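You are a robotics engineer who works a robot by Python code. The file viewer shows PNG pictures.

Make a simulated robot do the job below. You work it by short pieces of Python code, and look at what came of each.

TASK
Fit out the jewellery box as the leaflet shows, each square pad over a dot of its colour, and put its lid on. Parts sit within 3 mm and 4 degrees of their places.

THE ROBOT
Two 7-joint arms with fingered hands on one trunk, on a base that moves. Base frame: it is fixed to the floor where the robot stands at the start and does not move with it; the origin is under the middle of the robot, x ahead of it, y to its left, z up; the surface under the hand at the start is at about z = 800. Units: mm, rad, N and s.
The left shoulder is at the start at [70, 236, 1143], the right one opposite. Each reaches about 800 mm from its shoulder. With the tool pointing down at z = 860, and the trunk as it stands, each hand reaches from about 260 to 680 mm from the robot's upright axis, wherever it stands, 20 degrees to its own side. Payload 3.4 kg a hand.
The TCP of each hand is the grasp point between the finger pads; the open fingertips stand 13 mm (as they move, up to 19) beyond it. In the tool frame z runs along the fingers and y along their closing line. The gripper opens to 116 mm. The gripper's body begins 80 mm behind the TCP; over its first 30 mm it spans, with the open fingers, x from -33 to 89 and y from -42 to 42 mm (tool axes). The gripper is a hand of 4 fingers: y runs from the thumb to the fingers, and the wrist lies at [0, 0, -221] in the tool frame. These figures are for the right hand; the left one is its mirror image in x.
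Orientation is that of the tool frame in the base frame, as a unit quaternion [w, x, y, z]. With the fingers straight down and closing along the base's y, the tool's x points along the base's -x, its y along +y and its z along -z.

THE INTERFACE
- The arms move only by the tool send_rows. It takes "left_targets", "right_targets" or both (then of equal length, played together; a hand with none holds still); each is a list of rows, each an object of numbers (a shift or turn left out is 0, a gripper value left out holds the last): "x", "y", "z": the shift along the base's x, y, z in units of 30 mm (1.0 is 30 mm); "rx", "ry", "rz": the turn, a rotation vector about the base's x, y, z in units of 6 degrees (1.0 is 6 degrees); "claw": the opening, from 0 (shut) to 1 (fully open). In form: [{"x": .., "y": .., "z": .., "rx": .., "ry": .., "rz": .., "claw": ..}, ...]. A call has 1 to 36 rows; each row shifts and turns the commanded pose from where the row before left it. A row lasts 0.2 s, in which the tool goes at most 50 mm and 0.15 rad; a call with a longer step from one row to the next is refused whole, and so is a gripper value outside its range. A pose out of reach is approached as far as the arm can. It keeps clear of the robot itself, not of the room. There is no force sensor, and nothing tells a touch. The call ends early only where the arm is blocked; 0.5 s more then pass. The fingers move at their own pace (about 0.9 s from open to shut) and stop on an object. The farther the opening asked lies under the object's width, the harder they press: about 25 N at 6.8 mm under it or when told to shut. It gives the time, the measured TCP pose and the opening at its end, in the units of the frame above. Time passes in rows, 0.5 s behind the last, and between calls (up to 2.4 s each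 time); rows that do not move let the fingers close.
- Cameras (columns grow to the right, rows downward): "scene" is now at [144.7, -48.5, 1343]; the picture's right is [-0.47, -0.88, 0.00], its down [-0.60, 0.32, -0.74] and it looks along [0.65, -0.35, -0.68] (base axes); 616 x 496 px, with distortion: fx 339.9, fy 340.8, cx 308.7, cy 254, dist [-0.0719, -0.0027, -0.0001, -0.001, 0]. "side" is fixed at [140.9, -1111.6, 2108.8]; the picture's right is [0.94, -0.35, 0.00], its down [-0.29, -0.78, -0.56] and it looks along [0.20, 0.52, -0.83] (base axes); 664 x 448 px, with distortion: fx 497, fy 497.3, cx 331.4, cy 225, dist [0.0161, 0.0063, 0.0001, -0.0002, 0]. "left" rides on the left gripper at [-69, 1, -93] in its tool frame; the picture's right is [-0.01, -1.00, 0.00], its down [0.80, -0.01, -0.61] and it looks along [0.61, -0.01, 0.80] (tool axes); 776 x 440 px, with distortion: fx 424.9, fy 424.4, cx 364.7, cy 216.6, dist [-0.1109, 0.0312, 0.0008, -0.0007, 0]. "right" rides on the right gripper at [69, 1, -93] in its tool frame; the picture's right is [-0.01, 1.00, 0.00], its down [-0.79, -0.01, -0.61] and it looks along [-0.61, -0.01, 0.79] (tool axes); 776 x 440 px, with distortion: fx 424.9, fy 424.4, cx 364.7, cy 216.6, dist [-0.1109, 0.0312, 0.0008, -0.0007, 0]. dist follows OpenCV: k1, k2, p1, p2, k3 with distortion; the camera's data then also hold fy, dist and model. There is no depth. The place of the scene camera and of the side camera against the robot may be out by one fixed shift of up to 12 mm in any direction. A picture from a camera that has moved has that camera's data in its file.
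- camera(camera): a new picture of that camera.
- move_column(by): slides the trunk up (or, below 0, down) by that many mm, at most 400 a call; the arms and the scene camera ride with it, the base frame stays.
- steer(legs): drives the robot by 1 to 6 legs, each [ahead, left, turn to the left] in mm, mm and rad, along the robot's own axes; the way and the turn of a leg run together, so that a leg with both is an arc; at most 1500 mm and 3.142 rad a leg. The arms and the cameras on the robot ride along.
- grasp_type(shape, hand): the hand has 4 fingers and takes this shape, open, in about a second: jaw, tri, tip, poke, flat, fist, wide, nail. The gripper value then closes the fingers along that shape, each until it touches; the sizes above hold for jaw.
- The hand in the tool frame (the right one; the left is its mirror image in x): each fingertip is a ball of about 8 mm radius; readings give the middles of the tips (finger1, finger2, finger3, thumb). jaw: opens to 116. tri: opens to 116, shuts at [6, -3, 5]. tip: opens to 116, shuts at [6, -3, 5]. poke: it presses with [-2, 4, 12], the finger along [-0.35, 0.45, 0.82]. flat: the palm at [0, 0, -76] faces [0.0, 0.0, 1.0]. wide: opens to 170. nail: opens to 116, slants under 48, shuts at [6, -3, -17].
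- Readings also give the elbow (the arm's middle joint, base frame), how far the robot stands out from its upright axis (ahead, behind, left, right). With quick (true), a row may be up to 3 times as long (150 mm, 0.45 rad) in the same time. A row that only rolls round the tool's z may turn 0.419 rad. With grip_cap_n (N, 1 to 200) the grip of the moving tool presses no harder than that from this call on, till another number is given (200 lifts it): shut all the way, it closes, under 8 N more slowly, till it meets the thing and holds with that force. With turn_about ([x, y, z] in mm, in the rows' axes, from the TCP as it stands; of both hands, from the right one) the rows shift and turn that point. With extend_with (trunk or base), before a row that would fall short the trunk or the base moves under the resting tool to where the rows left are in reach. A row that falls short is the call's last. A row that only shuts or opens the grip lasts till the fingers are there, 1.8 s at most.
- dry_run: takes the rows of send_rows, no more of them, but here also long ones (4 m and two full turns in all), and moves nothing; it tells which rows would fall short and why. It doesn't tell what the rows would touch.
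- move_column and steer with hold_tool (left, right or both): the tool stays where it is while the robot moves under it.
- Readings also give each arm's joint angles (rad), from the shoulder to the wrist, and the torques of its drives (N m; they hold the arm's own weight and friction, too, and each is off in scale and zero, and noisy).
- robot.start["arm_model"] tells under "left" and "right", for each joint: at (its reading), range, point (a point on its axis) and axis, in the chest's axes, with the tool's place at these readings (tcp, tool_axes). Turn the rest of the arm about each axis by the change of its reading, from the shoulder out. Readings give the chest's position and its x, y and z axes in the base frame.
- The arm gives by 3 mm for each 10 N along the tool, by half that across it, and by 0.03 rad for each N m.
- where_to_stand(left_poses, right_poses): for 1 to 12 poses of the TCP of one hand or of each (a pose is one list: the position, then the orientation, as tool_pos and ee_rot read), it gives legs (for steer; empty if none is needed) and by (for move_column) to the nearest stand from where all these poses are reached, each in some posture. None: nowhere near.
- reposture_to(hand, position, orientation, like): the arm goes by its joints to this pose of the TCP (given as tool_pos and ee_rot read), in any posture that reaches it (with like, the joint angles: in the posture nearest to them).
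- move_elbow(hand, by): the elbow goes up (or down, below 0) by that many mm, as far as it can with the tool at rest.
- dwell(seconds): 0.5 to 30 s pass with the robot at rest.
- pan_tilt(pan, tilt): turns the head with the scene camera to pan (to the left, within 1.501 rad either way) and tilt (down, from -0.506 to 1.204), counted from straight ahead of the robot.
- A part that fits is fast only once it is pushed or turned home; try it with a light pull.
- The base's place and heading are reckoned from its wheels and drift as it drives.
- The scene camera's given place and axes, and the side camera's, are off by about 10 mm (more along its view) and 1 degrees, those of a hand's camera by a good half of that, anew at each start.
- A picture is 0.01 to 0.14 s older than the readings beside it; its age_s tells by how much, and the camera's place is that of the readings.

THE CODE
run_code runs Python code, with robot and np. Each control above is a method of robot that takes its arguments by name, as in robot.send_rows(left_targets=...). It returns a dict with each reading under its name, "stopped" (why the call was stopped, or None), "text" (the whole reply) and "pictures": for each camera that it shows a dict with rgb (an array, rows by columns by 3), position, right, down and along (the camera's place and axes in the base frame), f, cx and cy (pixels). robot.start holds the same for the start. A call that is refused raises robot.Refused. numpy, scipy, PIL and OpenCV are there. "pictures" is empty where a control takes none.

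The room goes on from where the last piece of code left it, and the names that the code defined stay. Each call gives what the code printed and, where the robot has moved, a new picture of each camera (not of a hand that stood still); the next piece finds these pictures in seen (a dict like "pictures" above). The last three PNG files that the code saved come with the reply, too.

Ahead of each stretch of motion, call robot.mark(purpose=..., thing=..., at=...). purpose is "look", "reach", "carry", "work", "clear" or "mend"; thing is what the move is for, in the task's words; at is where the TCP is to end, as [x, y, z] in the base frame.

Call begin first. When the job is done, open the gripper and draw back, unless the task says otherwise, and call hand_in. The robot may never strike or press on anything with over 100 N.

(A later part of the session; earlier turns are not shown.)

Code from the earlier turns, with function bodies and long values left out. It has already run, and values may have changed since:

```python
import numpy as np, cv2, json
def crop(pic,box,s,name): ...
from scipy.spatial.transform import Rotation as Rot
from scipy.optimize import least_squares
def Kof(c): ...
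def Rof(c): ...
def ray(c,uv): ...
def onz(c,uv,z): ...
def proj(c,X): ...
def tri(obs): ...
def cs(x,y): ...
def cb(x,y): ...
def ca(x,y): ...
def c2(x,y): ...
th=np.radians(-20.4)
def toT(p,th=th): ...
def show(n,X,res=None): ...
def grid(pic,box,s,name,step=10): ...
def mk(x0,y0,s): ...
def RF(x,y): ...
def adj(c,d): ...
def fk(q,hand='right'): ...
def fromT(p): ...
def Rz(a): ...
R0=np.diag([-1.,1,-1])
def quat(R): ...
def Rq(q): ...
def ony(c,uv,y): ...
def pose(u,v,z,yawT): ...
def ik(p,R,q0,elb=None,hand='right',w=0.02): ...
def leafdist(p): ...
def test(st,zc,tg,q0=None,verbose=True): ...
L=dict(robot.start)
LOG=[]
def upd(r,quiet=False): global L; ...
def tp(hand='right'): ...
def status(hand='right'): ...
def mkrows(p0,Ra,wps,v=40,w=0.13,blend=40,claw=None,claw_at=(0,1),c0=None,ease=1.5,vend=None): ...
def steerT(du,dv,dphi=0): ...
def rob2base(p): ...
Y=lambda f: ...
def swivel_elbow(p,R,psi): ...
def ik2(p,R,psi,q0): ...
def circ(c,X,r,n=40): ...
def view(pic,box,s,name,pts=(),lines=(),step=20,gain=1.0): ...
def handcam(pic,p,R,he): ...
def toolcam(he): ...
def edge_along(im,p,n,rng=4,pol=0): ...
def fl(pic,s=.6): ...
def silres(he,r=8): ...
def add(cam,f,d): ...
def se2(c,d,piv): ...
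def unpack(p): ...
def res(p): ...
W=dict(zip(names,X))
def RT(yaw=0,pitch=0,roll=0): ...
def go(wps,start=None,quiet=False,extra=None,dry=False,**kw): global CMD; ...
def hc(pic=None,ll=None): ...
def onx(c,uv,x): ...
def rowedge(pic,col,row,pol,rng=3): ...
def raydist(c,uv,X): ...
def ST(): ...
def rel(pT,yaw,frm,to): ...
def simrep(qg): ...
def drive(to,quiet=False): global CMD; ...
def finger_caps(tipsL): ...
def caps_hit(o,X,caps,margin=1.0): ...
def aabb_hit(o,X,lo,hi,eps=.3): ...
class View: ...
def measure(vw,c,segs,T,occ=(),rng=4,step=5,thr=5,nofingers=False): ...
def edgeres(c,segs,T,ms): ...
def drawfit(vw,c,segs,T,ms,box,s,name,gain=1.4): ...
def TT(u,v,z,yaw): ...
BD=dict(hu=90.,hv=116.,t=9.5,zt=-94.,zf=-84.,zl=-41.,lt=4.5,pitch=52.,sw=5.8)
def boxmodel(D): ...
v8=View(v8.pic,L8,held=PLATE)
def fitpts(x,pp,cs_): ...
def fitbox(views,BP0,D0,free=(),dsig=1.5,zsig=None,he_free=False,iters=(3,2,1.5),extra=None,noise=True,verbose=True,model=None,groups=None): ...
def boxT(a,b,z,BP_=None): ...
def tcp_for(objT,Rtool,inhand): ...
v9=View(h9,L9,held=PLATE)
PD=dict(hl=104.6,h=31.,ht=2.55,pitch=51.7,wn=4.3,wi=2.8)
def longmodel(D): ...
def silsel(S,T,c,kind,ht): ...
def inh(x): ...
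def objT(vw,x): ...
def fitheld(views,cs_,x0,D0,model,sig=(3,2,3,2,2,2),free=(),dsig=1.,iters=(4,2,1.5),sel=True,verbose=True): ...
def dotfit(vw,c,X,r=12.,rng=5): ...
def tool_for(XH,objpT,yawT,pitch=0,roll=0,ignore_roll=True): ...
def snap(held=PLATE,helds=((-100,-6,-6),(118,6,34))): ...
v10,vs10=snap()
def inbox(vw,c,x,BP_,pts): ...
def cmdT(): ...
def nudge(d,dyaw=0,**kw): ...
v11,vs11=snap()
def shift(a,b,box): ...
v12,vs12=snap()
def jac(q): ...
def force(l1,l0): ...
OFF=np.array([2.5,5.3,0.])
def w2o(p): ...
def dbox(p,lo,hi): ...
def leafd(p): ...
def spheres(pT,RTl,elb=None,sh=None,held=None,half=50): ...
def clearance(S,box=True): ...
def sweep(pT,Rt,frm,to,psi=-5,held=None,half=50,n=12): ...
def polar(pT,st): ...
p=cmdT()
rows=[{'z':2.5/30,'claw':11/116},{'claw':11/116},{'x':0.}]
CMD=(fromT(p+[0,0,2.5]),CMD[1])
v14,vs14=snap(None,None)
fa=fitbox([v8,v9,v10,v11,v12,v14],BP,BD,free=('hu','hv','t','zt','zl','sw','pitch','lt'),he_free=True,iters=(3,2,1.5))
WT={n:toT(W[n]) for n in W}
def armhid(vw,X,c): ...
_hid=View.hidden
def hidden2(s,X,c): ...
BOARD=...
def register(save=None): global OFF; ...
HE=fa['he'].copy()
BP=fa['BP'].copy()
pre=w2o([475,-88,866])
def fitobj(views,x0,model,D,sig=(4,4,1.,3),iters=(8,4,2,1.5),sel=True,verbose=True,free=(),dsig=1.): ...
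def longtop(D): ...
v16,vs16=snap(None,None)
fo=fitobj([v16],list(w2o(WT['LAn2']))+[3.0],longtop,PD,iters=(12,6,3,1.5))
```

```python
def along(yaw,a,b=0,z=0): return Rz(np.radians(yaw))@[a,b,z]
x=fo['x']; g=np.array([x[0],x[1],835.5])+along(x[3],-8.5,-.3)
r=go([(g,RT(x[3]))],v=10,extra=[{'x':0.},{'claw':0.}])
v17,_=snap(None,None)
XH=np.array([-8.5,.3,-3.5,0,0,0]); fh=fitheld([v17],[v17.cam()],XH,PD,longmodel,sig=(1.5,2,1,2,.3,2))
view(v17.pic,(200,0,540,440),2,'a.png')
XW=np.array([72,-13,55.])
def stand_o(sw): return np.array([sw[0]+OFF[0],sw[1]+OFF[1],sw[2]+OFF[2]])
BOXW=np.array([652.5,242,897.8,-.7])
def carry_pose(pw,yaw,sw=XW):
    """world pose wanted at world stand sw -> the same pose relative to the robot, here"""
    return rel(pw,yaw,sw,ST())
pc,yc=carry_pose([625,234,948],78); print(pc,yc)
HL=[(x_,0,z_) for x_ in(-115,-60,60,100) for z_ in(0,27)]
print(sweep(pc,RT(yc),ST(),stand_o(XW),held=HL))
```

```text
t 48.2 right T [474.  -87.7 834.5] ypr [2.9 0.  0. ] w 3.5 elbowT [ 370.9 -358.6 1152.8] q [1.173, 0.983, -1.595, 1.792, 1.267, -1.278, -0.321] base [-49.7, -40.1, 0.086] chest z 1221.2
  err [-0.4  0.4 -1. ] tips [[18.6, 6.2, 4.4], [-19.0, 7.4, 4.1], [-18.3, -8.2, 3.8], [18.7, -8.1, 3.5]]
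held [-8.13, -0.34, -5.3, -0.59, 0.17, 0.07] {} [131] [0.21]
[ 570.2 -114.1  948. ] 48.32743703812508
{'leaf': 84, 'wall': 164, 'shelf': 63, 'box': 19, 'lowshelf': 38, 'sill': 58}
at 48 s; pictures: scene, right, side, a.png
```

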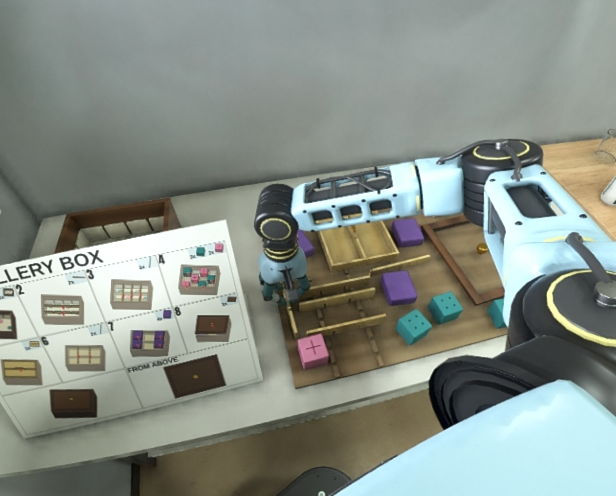

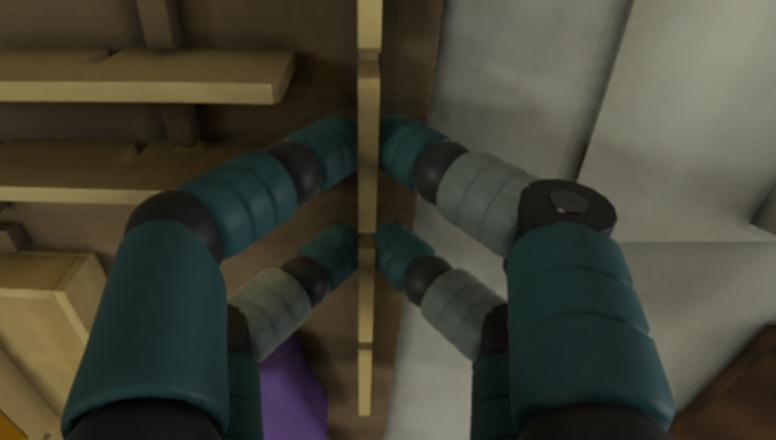

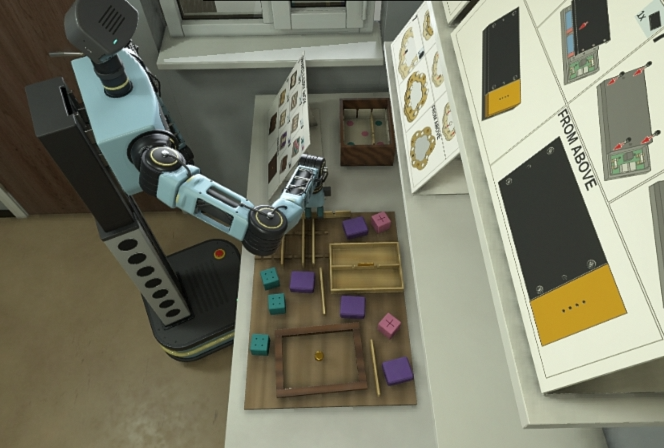

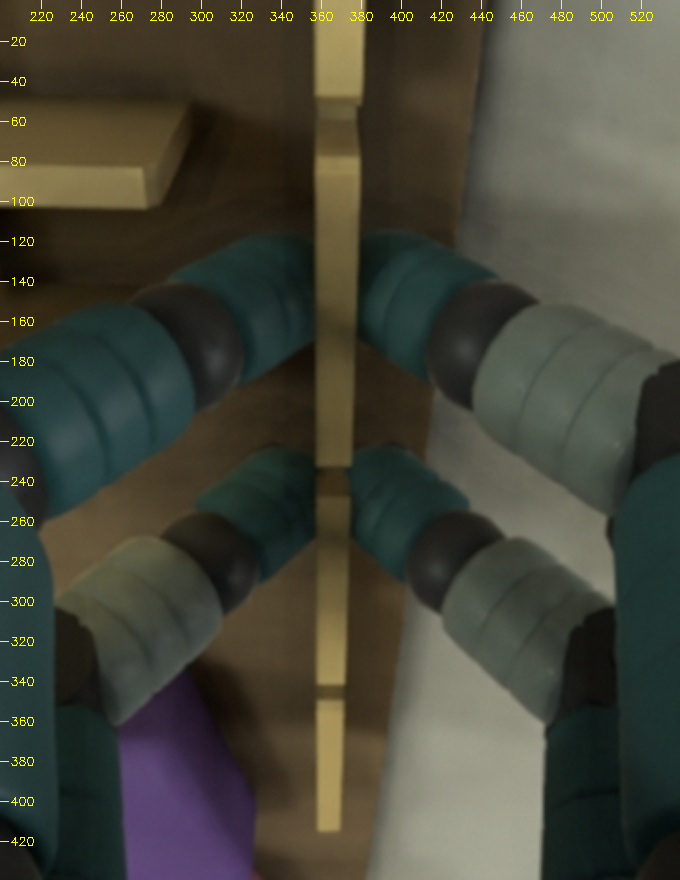

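```python
XH=fh['x'].copy()
robot.mark(purpose="carry",thing="second long divider",at=[float(x) for x in fromT([628,238,836])])
p=cmdT()
r=go([(p+[0,0,55],CMD[1],18),(p+[35,-12,100],RT(15),30),(pc,RT(yc))],v=35,blend=25)
r=drive(stand_o(XW))
def findbox(vs,vh,BP0=None,verbose=True):
    global BP,OFF
    if BP0 is None: BP0=np.r_[w2o(BOXW[:3]),BOXW[3]+OFF[2]]
    f0=fitbox([vs],BP0,BD,iters=(9,5,3),zsig=.5,verbose=False)
    # carry the head picture's correction over into the box pose
    f1=fitbox([vs,vh],f0['BP'],BD,iters=(14,8,4,2,1.5),zsig=.7,verbose=verbose)
    BP=f1['BP'].copy(); s=ST(); cc=np.array([s[0],s[1],0]); a=BP[3]-BOXW[3]
    OFF=np.r_[(Rz(np.radians(-a))@(BP[:3]-cc)+cc-BOXW[:3])[:2],a]
    return f1
v18,vs18=snap(((-115,-4.5,-6),(100,4.5,32)),((-118,-6,-7),(100,6,34)))
fb=findbox(vs18,v18); print(OFF,np.round(fb['nz']*[1,1,1,57.3,57.3,57.3],2).tolist())
fh=fitheld([vs18,v18],fb['cams'],XH,PD,longmodel)
ENDS=[(104.8,0,0),(104.8,0,-30.4),(-104.8,0,0),(-104.8,0,-30.4)]
print(inbox(v18,fb['cams'][1],fh['x'],fb['BP'],ENDS))
drawfit(v18,fb['cams'][1],fb['S'],TT(*fb['BP']),fb['MS'][1],(0,0,776,440),1.8,'a.png')
drawfit(vs18,fb['cams'][0],fh['S'][0],objT(vs18,fh['x']),fh['MS'][0],(215,150,380,270),8,'b.png',1)
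```

```text
t 50.9 right T [ 570.9 -113.3  947.1] ypr [48.2  0.1  0. ] w 3.5 elbowT [ 379.9 -354.4 1192.1] q [1.398, 0.979, -1.489, 1.532, 1.477, -1.506, -1.415] base [-49.7, -40.1, 0.086] chest z 1220.9
  err [ 0.7  0.8 -0.9] tips [[18.6, 6.2, 4.4], [-19.0, 7.4, 4.1], [-18.3, -8.2, 3.8], [18.7, -6.7, 2.8]]
t 52.8 right T [624.5 231.1 949.6] ypr [78.2 -0.2 -0.1] w 3.5 elbowT [ 579.9  -69.3 1195.1] q [1.398, 0.981, -1.489, 1.538, 1.475, -1.504, -1.421] base [64.6, -37.7, 0.602] chest z 1220.4
stand [ 73.7 -12.8  54.9]
box [[655.48, 245.06, 898.57, -0.84]] {} n [72, 232] mad [0.12, 0.25]
[ 2.3  4.5 -0.1] [[-0.79, -0.78, 0.16, 0.1, -0.09, 0.07], [0.0, -0.16, 0.2, 0.04, 0.04, 0.03]]
held [-8.32, -0.08, -4.95, -0.61, 0.07, -0.54] {} [54, 130] [0.25, 0.16]
[[  -8.1   96.4   56.2]
 [  -7.7   96.4   25.8]
 [ -50.1 -109.    55.9]
 [ -49.8 -109.    25.5]]
at 53 s; pictures: scene, right, left, side, a.png, b.png
```

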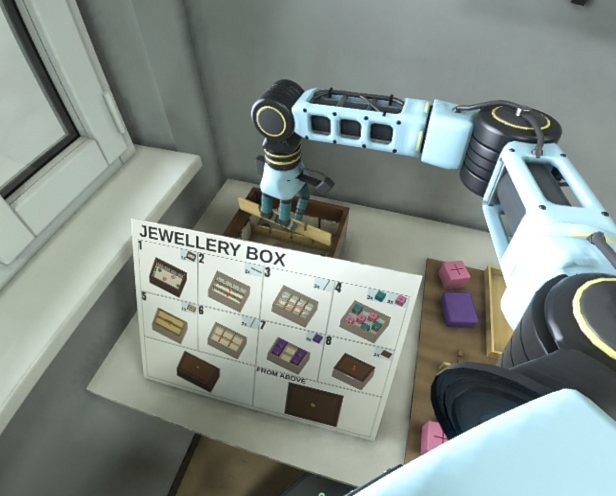

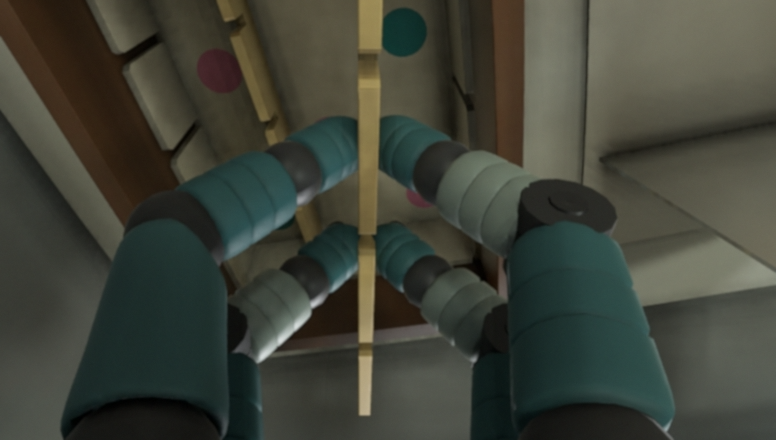

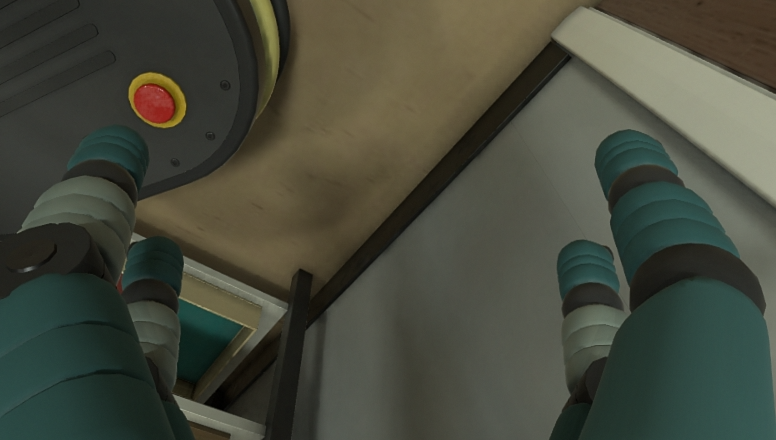

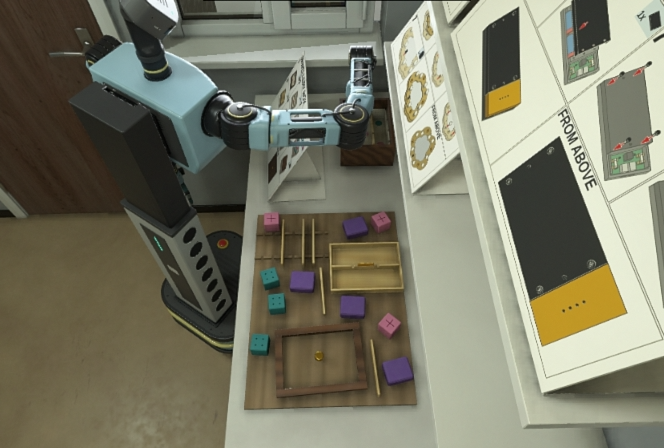

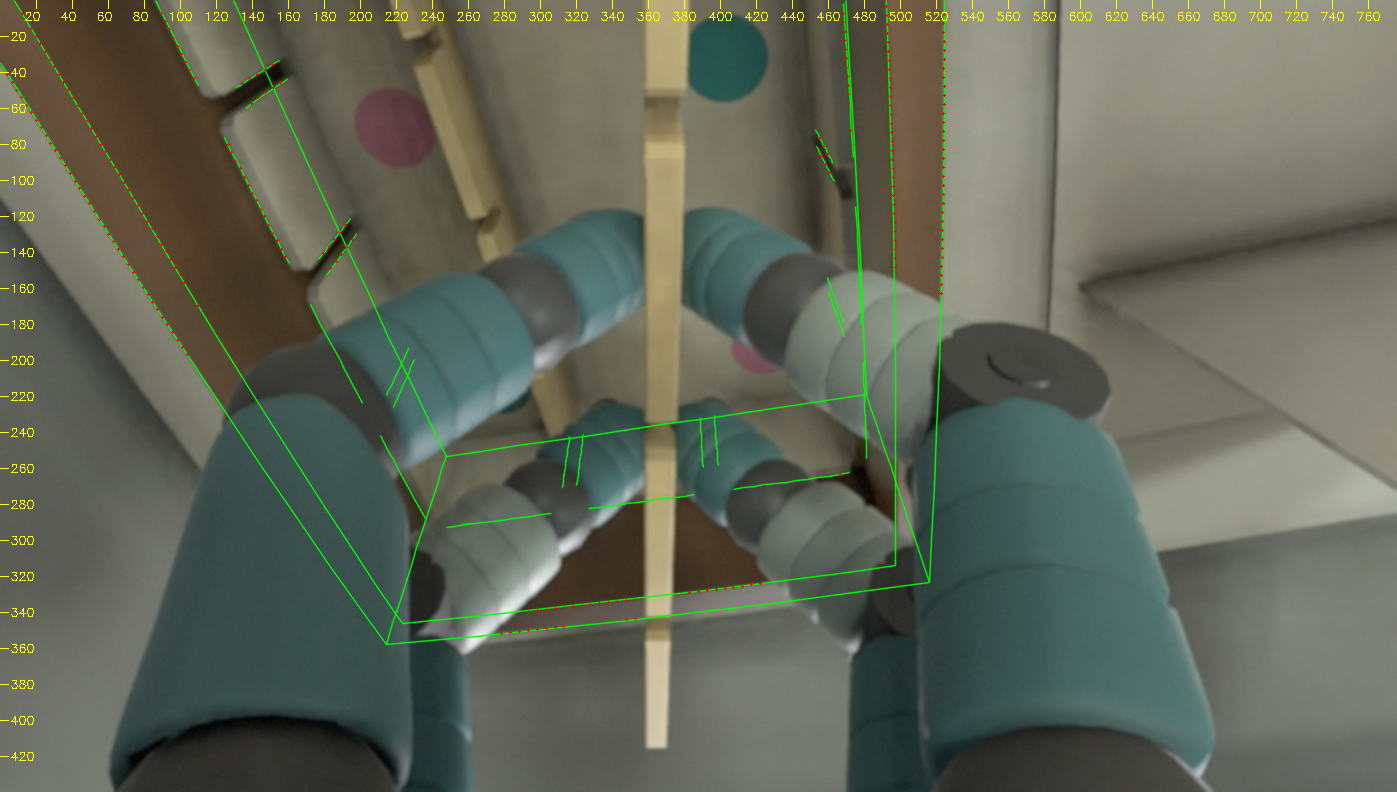

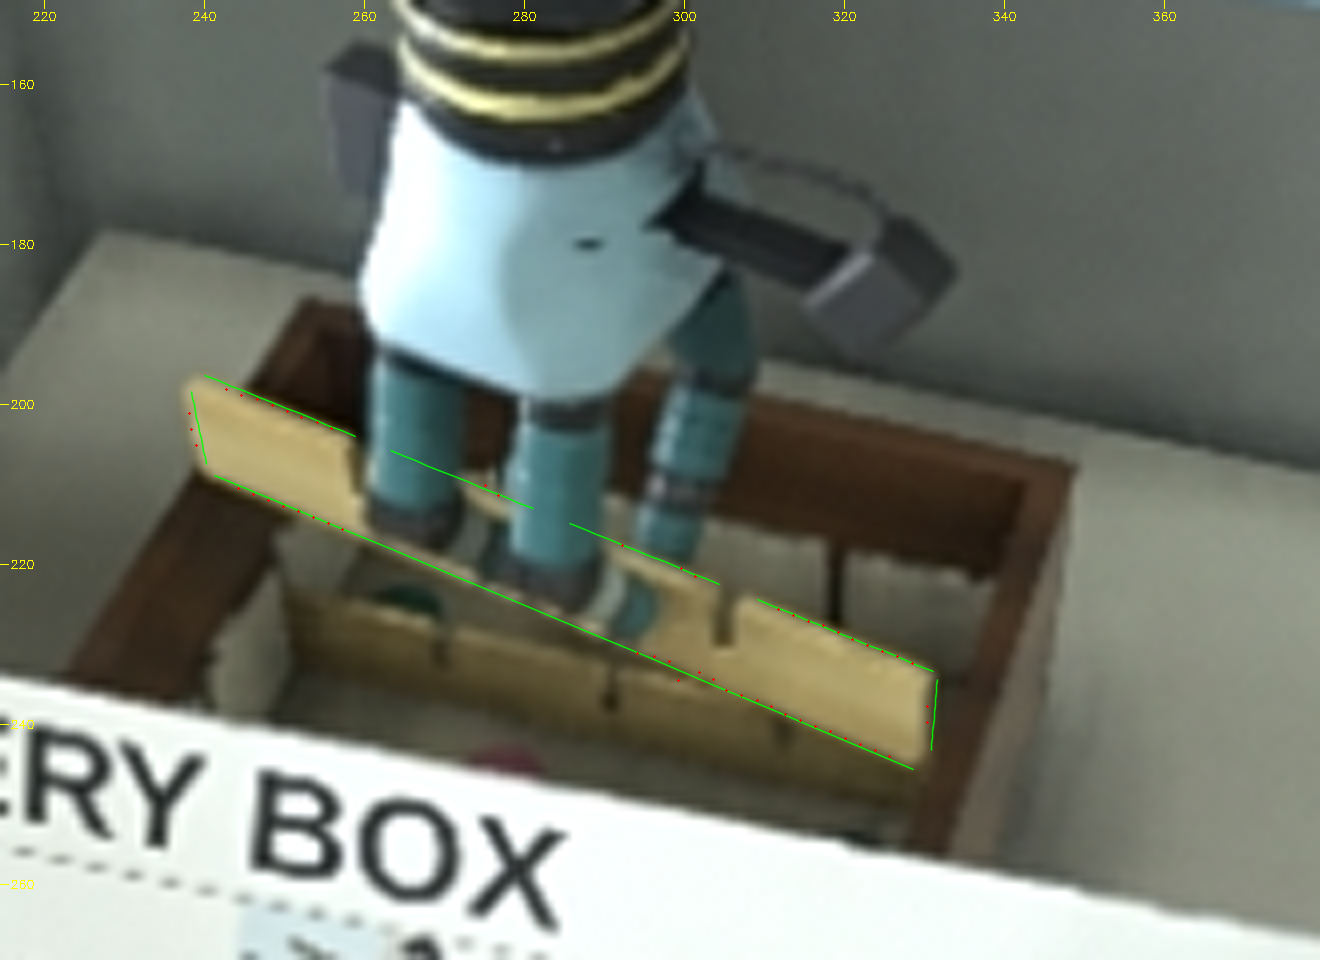

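```python
XH=fh['x'].copy(); XH[0]-=.3
a0=-26.05; hh=30.4
w0=tool_for(XH,boxT(a0,0,hh+8),90+BP[3]-12); w1=tool_for(XH,boxT(a0,0,hh-10),90+BP[3]-12); w2=tool_for(XH,boxT(a0,0,hh-33),90+BP[3])
r=go([w0+(12,),w1+(12,),w2+(8,)],blend=4,w=.05)
HELD=((-115,-4.5,-6),(100,4.5,32)),((-118,-6,-7),(100,6,34))
def check(model=longmodel,D=None,ends=None,usescene=True):
    global fb,fh,vh,vs
    vh,vs=snap(*HELD)
    fb=fitbox([vs,vh],BP,BD,iters=(3,2,1.5),zsig=.7)
    fh=fitheld([vs,vh] if usescene else [vh],fb['cams'] if usescene else fb['cams'][1:],XH,D or PD,model,sig=(2,2,1.5,2,1,2))
    E_=inbox(vh,fb['cams'][1],fh['x'],fb['BP'],ends or ENDS); print(E_); return E_
E_=check()
view(vh.pic,(220,0,520,440),2,'a.png',gain=1.3)
```

```text
t 55.0 right T [631.6 236.1 889. ] ypr [89.2 -0.   0.3] w 3.7 elbowT [ 573.9  -60.1 1168.4] q [1.295, 0.923, -1.515, 1.431, 1.429, -1.386, -1.651] base [64.6, -37.8, 0.602] chest z 1221.9
  err [ 2.3 -0.8 -2. ] tips [[18.6, 6.2, 4.4], [-18.8, 5.7, 3.9], [-19.0, -7.8, 3.7], [18.7, -6.7, 2.8]]
box [[656.07, 245.49, 898.09, -0.77]] {} n [62, 268] mad [0.11, 0.25]
held [-9.41, -0.27, -5.41, -1.89, -0.84, -0.59] {} [21, 136] [0.21, 0.15]
[[ -20.5  104.4   -2.2]
 [ -20.2  104.8  -32.6]
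 [ -27.6 -105.1   -5.2]
 [ -27.3 -104.6  -35.6]]
at 55 s; pictures: scene, right, side, a.png
```

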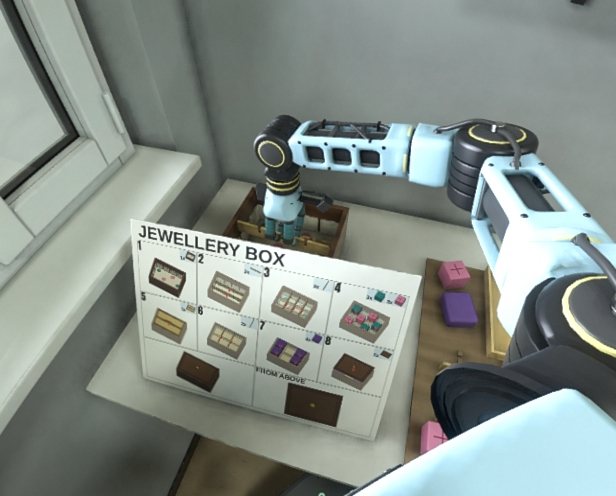

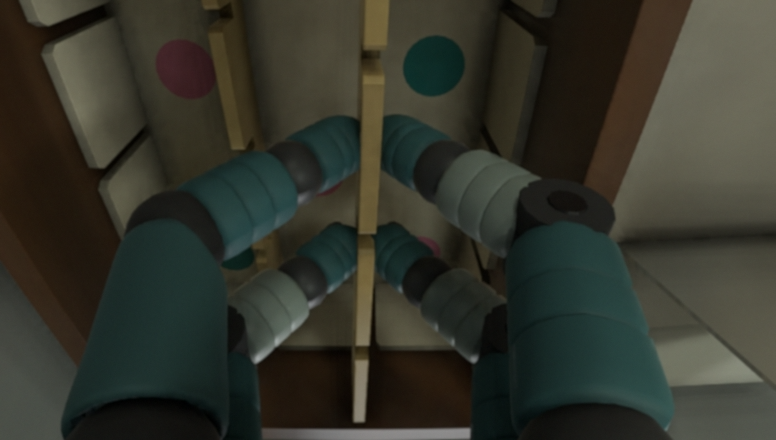

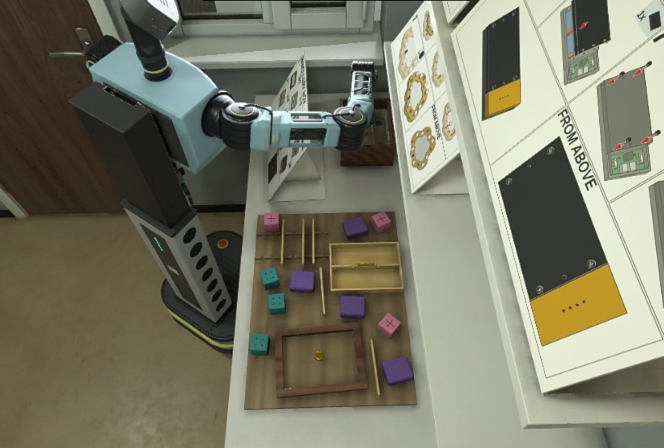

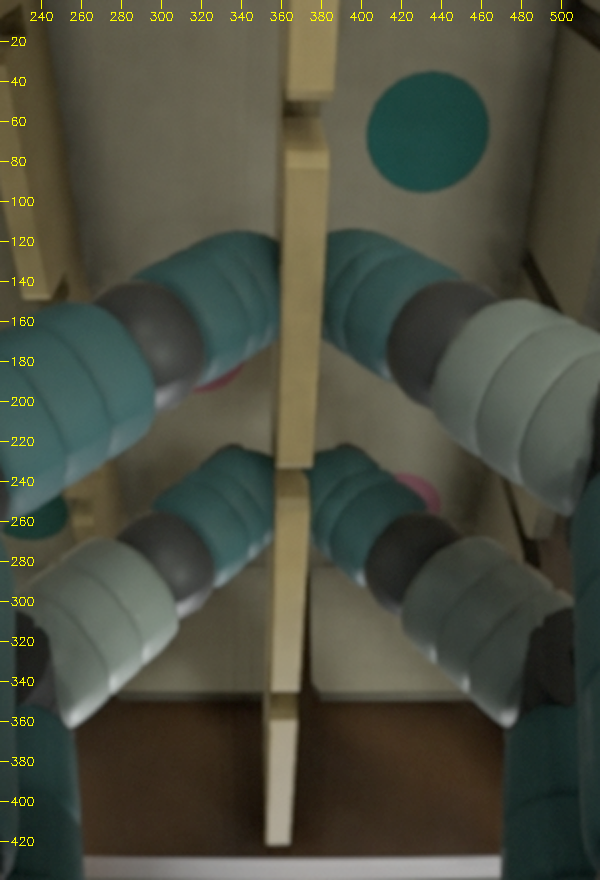

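```python
print('box corner',shift(vs18.pic,vs.pic,(338,200,356,235)),'box left',shift(vs18.pic,vs.pic,(215,215,238,236)),'leaflet',shift(vs18.pic,vs.pic,(140,260,400,400)))
for l in LOG[-4:]: print(l['right_joint torques'],l['right_joint angles'])
drawfit(vh,fb['cams'][1],fb['S'],TT(*fb['BP']),fb['MS'][1],(230,280,500,440),5,'a.png')
drawfit(vs,fb['cams'][0],fh['S'][0],objT(vs,fh['x']),fh['MS'][0],(215,180,360,270),9,'b.png',1)
print(np.round(fb['nz']*[1,1,1,57.3,57.3,57.3],2).tolist())
```

```text
box corner [-0.4399999976158142, 0.029999999329447746] box left [-0.2199999988079071, -0.05000000074505806] leaflet [-0.6000000238418579, 0.23000000417232513]
[6.95, 1.59, 5.15, 1.21, -0.02, -0.04, 0.01] [1.173, 0.983, -1.595, 1.792, 1.267, -1.278, -0.321]
[8.47, 0.63, 5.56, -0.02, -0.08, 0.02, 0.03] [1.398, 0.979, -1.489, 1.532, 1.477, -1.506, -1.415]
[7.77, 0.53, 5.46, 0.05, 0.01, 0.03, -0.02] [1.398, 0.981, -1.489, 1.538, 1.475, -1.504, -1.421]
[8.55, -1.52, 6.3, 1.17, 0.22, 1.09, -0.2] [1.295, 0.923, -1.515, 1.431, 1.429, -1.386, -1.651]
[[-0.63, -0.56, 0.16, 0.1, -0.11, 0.02], [0.0, 0.09, -0.13, 0.02, 0.01, 0.01]]
at 55 s; pictures: a.png, b.png
```

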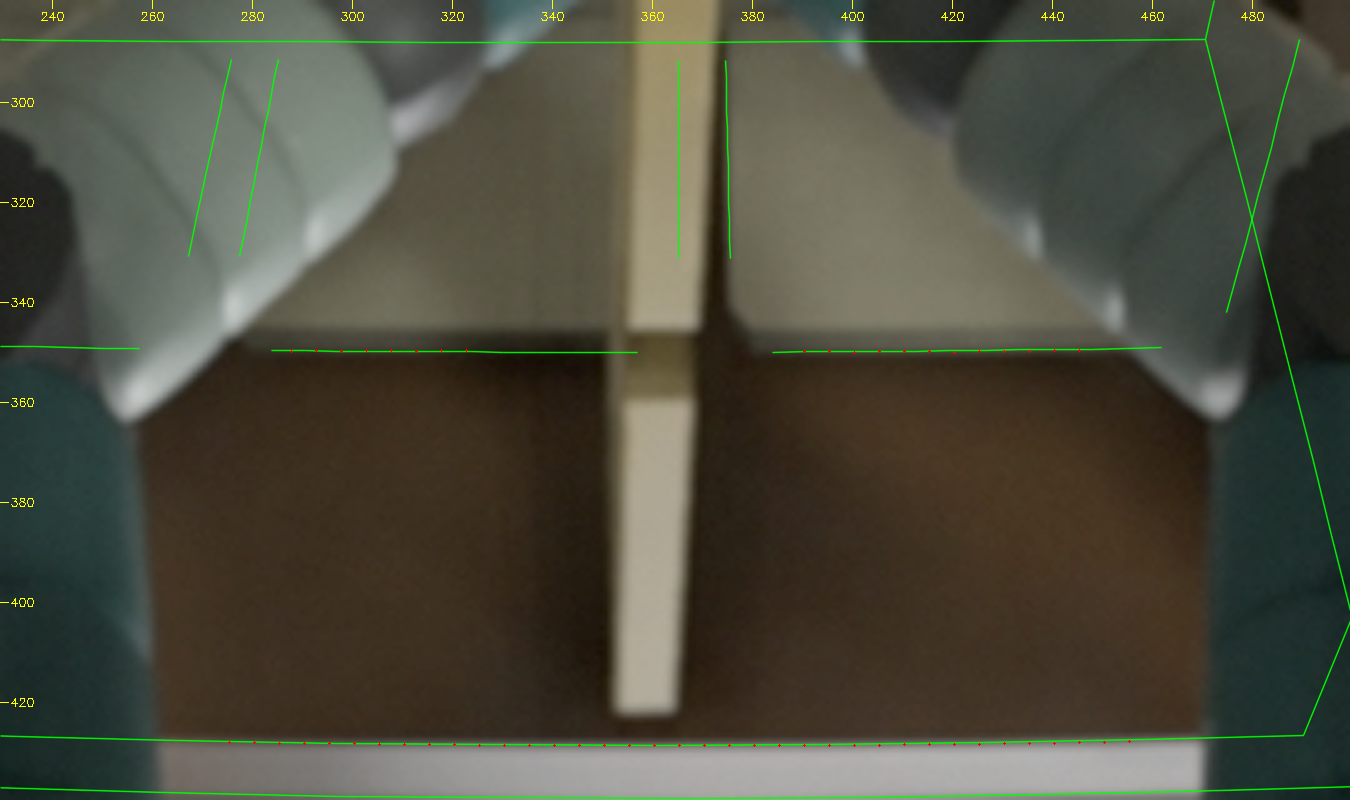

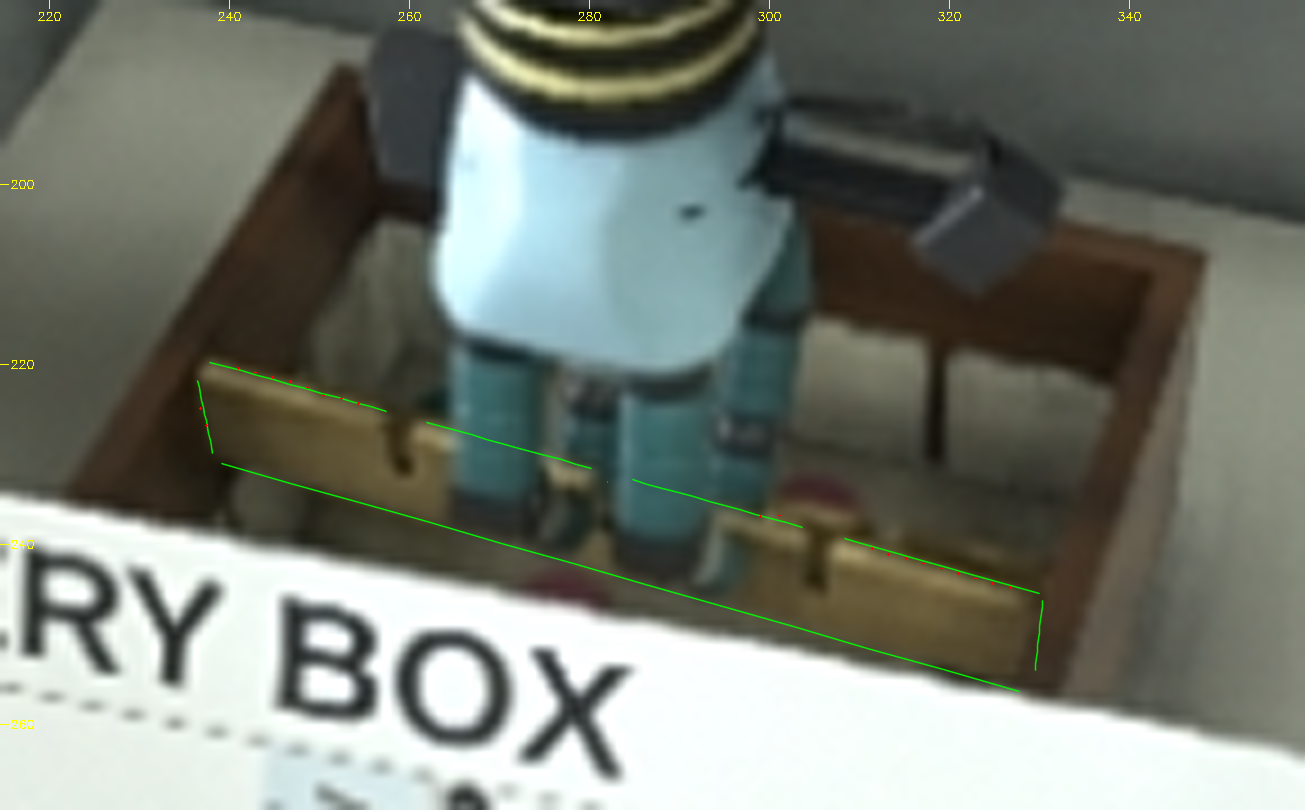

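```python
r=nudge([0,-1.5,0],v=2); print(L['right_joint torques'])
E_=check()
view(vh.pic,(300,0,440,440),3,'a.png',gain=1.3)
```

```text
t 55.7 right T [631.7 234.7 888.4] ypr [89.6 -0.   0.3] w 3.7 elbowT [ 573.9  -60.1 1168.4] q [1.293, 0.925, -1.513, 1.431, 1.429, -1.386, -1.656] base [64.6, -37.8, 0.602] chest z 1221.9
  err [ 2.4 -0.6 -2.6] tips [[18.6, 6.2, 4.4], [-18.8, 5.7, 3.9], [-19.0, -7.8, 3.7], [18.7, -6.7, 2.8]]
[8.58, 0.59, 5.97, 0.99, 0.14, 0.39, -0.13]
box [[656.19, 244.21, 898.14, -0.65]] {} n [62, 267] mad [0.09, 0.26]
held [-9.53, -0.27, -5.31, -1.56, -0.66, -0.61] {} [21, 136] [0.22, 0.17]
[[ -21.7  104.5   -3.3]
 [ -21.4  104.9  -33.7]
 [ -26.6 -105.    -5.6]
 [ -26.4 -104.7  -36. ]]
at 56 s; pictures: scene, side, a.png
```

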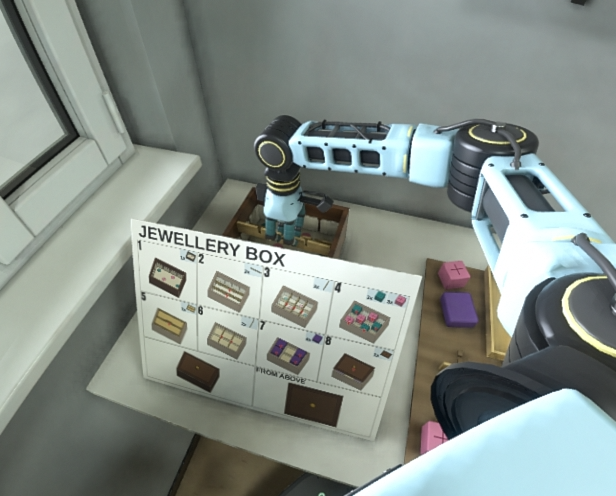

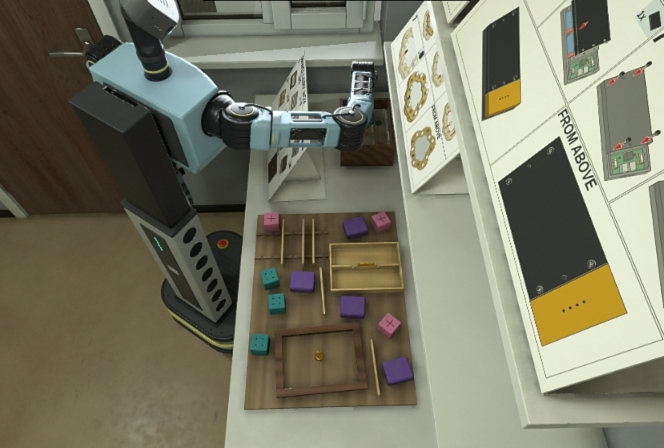

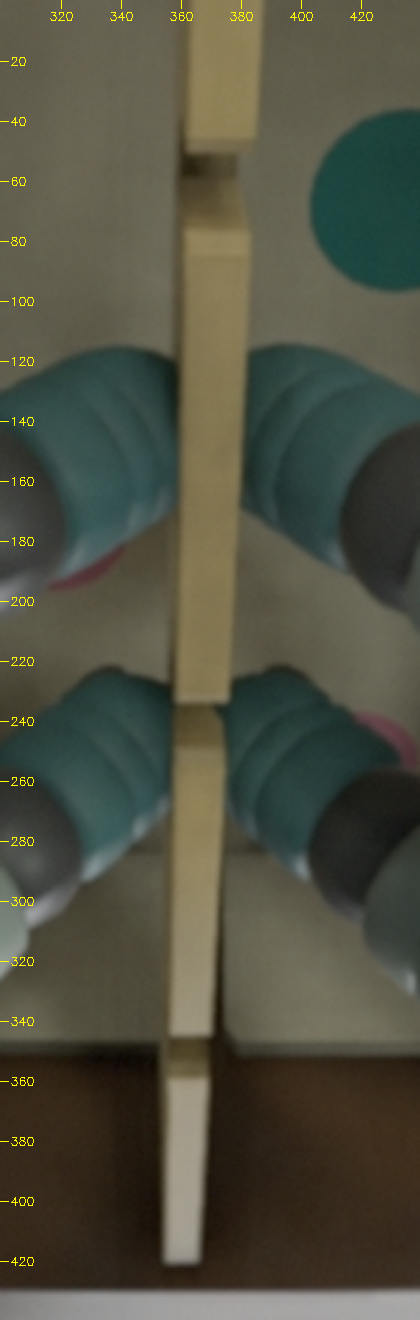

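```python
r=nudge([-1.9,-1.2,0],dyaw=.4,v=2); print(L['right_joint torques'])
E_=check()
view(vh.pic,(300,0,440,440),3,'a.png',gain=1.3)
```

```text
t 56.4 right T [629.8 236.2 889. ] ypr [89.9  0.2  0.1] w 3.7 elbowT [ 576.2  -62.5 1170.9] q [1.293, 0.929, -1.515, 1.443, 1.429, -1.388, -1.658] base [64.6, -37.7, 0.602] chest z 1221.1
  err [ 2.3  2.1 -2. ] tips [[18.6, 6.2, 4.4], [-18.8, 5.7, 3.9], [-19.0, -7.8, 3.7], [18.7, -6.7, 2.8]]
[8.34, 1.78, 5.46, 0.57, 0.01, -0.06, -0.04]
box [[656.5, 245.73, 898.4, -0.76]] {} n [66, 262] mad [0.15, 0.23]
held [-8.19, -0.17, -5.52, -1.29, -0.89, -0.4] {} [20, 132] [0.12, 0.16]
[[ -25.5  103.1   -2.6]
 [ -25.3  103.5  -32.9]
 [ -27.6 -106.4   -5.2]
 [ -27.5 -106.   -35.6]]
at 56 s; pictures: scene, side, a.png
```

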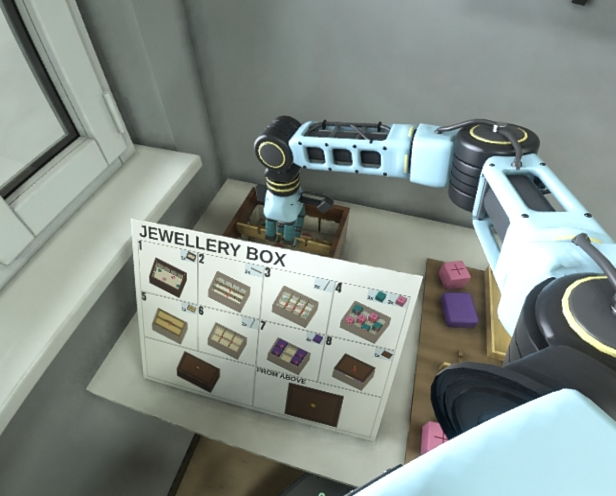

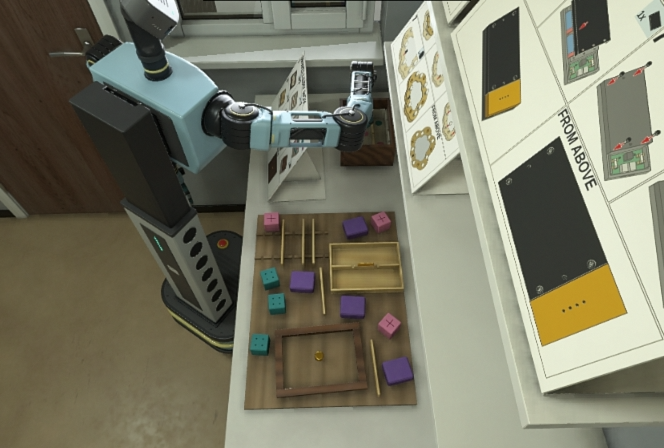

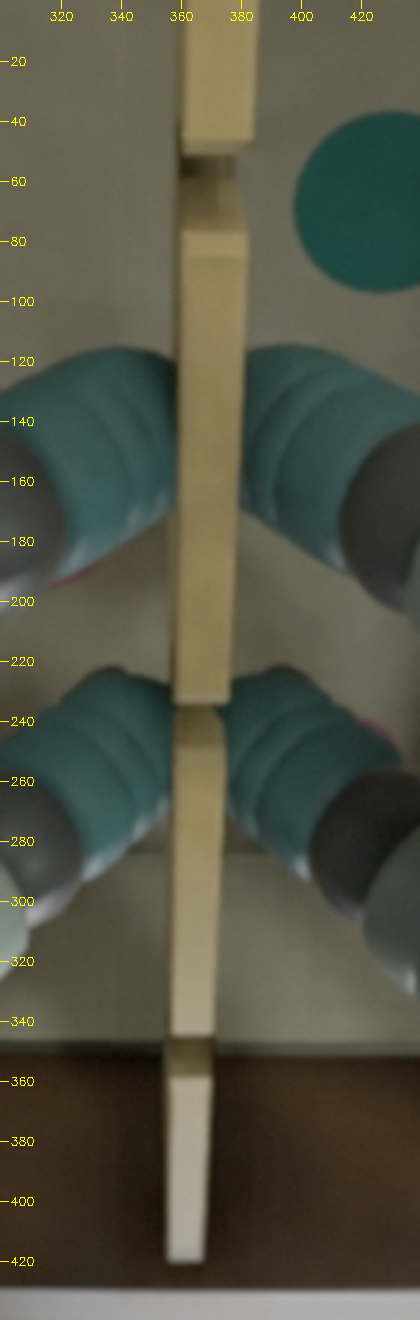

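```python
def tiltT(axisT,deg): return Rot.from_rotvec(fromT(np.array(axisT,float))*np.radians(deg)).as_matrix()
p=cmdT(); Rn=tiltT([1,0,0],-.5)@Rz(np.radians(.5))@CMD[1]
r=go([(p+[0,0,-4],Rn,4),(p+[0,0,-20],Rn,5)],blend=1); print(L['right_joint torques'])
E_=check()
view(vh.pic,(300,0,440,440),3,'a.png',gain=1.3)
```

```text
t 57.9 right T [628.3 235.4 869.5] ypr [90.6  0.7  0. ] w 3.7 elbowT [ 572.4  -54.5 1164.2] q [1.262, 0.902, -1.524, 1.408, 1.412, -1.358, -1.672] base [64.6, -37.8, 0.602] chest z 1221.1
  err [ 0.9  1.2 -1.5] tips [[18.6, 6.2, 4.4], [-18.8, 5.7, 3.9], [-19.0, -7.8, 3.7], [18.7, -6.7, 2.8]]
[8.1, 1.06, 5.3, 0.3, -0.05, 0.06, 0.04]
box [[655.53, 244.72, 898.29, -0.73]] {} n [73, 257] mad [0.12, 0.26]
held [-9.53, -0.18, -5.55, -1.28, -0.36, -0.71] {} [0, 138] [0.14]
[[ -27.2  104.7  -23.9]
 [ -26.9  104.5  -54.3]
 [ -27.1 -104.9  -22.8]
 [ -26.8 -105.1  -53.2]]
at 58 s; pictures: scene, right, side, a.png
```

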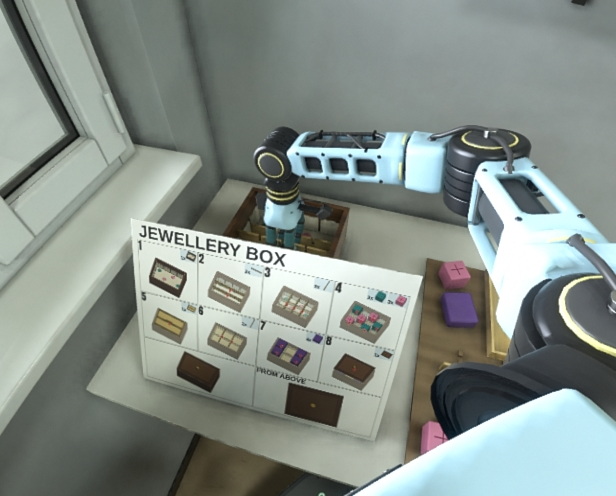

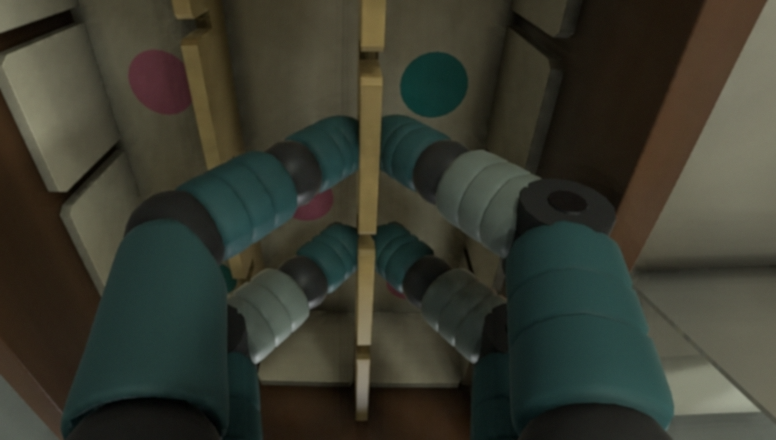

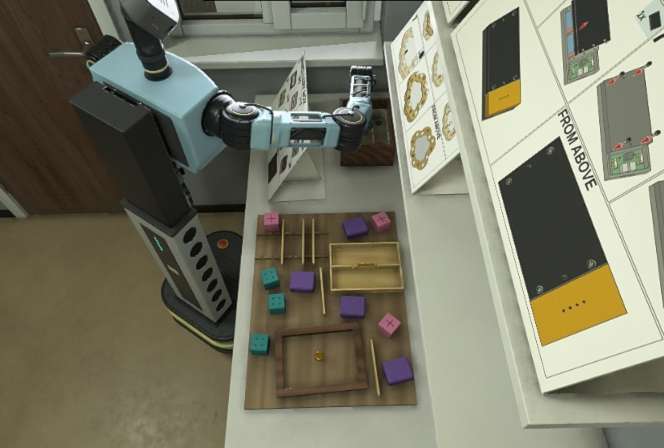

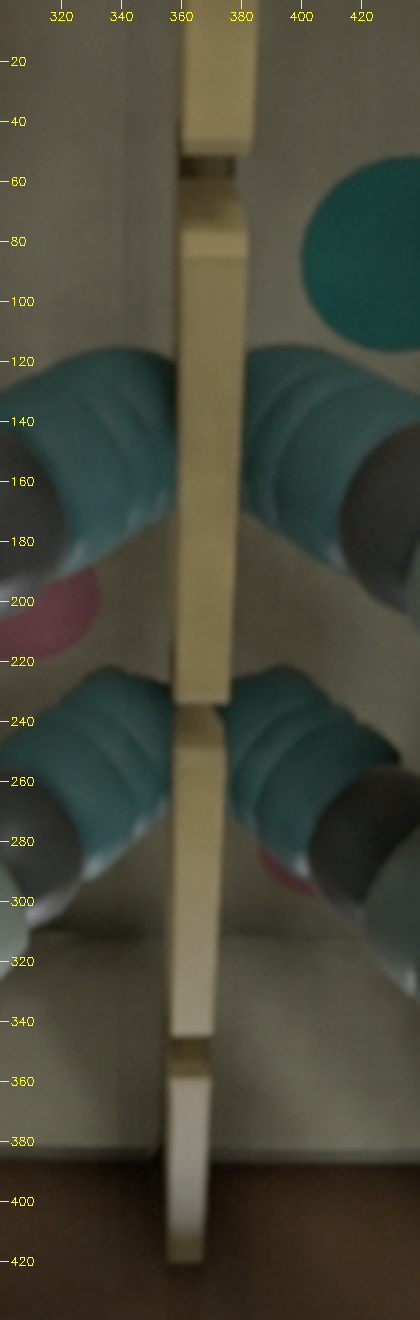

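```python
p=cmdT()
r=go([(p+[.7,0,-30],None,7),(p+[.7,0,-34],None,3)],blend=1); print(L['right_joint torques'])
E_=check(usescene=False)
```

```text
t 59.5 right T [628.7 233.1 838.5] ypr [90.5  0.6  0.1] w 3.6 elbowT [ 571.1  -48.8 1148. ] q [1.204, 0.869, -1.532, 1.346, 1.391, -1.293, -1.691] base [64.6, -37.8, 0.602] chest z 1221.4
  err [ 0.6 -1.1  1.5] tips [[18.6, 6.2, 4.4], [-18.8, 5.7, 3.9], [-19.0, -7.8, 3.7], [18.7, -6.7, 2.8]]
[6.82, 1.03, 4.14, 0.27, -0.03, 0.05, -0.08]
box [[655.43, 243.27, 899.15, -0.77]] {} n [54, 129] mad [0.1, 0.22]
held [-8.7, -0.36, -6.21, -1.12, 0.03, -0.6] {} [134] [0.21]
[[ -26.5  103.   -55.7]
 [ -26.2  102.7  -86.1]
 [ -26.3 -106.6  -53.3]
 [ -26.  -106.9  -83.7]]
at 60 s; pictures: scene, right, side
```

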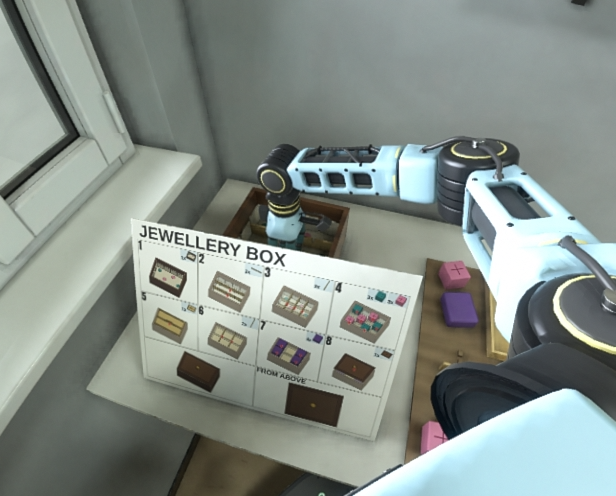

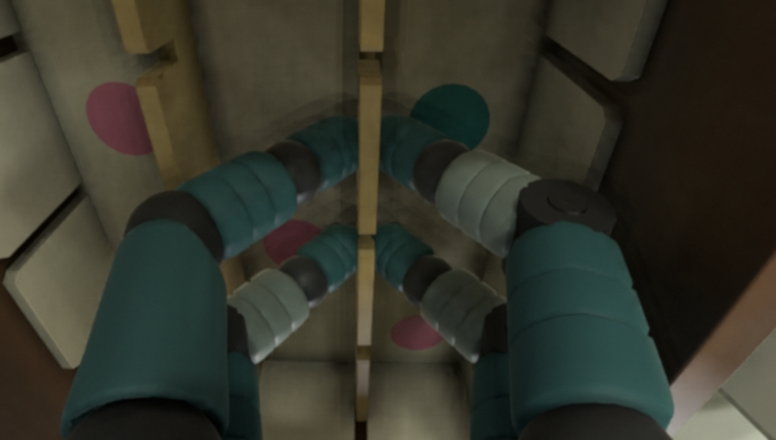

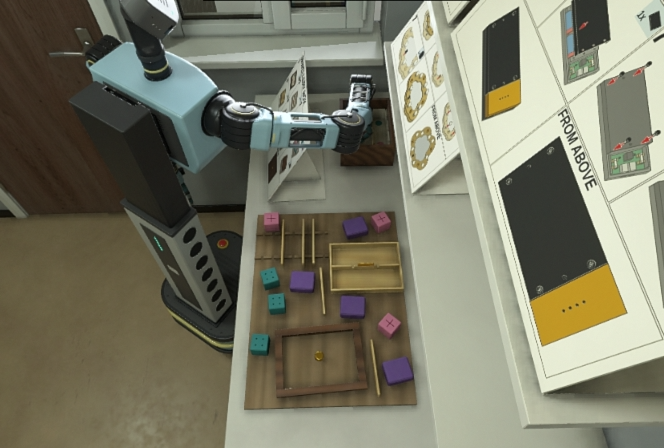

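```python
def release(w,up=2.5):
    global CMD
    p=cmdT(); r=upd(robot.send_rows(right_targets=[{'z':up/30,'claw':w/116},{'claw':w/116},{'x':0.}]),True); CMD=(fromT(p+[0,0,up]),CMD[1]); print('width',L['right_grip_width'])
_drive=drive
def drive(to,quiet=False):
    """as before, but the commanded pose rides along with the base"""
    global CMD
    b0=np.array(L['robot x, y, heading'],float); C0=CMD
    r=_drive(to,quiet)
    if C0 is not None and not r.get('stopped'):
        b1=np.array(L['robot x, y, heading'],float); Rr=Rz(b1[2]-b0[2])
        CMD=(Rr@(C0[0]-[b0[0],b0[1],0])+[b1[0],b1[1],0],Rr@C0[1]); print('  err',toT(tp()[0]-CMD[0]))
    return r
X0S=ST(); PS=stand_o([-105,-95,24]); pe=[650,185,945]
print(rel(pe,110,X0S,PS),polar(w2o([378,-216,0]),PS),sweep(pe,RT(110),X0S,PS))
robot.mark(purpose="clear",thing="second long divider",at=[float(x) for x in fromT(pe)])
release(9.5,3); p=cmdT()
r=go([(p+[0,0,25],None,15),(p+[0,0,92],None,30),(pe,RT(108))],blend=20)
v19,vs19=snap(None,None)
view(v19.pic,(0,0,776,440),1.8,'a.png',gain=1.3)
robot.mark(purpose="reach",thing="first short divider",at=[float(x) for x in fromT(w2o([378,-216,836]))])
r=drive(PS)
```

```text
(array([ 493.2, -218. ,  945. ]), np.float64(78.96509311812571)) (333, -12) {'leaf': 78, 'wall': 144, 'shelf': 65, 'box': 32, 'lowshelf': 38, 'sill': 100}
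width 8.2
t 62.6 right T [651.9 185.1 943. ] ypr [108.    0.2   0.2] w 9.0 elbowT [ 577.7 -111.2 1194.5] q [1.365, 1.124, -1.47, 1.593, 1.48, -1.489, -2.028] base [64.6, -37.8, 0.602] chest z 1219.6
  err [ 1.9  0.1 -2. ] tips [[18.8, 13.5, 5.3], [-19.2, 12.8, 4.8], [-18.8, -13.6, 5.6], [19.1, -12.0, 5.2]]
t 65.0 right T [ 488.6 -217.4  943.6] ypr [77.4  0.   0. ] w 9.0 elbowT [ 277.6 -437.4 1195.8] q [1.367, 1.126, -1.47, 1.595, 1.48, -1.491, -2.025] base [-131.5, -54.6, 0.069] chest z 1217.8
stand [-104.2  -97.    24.4]
  err [-4.1  2.  -1.4]
at 65 s; pictures: scene, right, left, side, a.png
```

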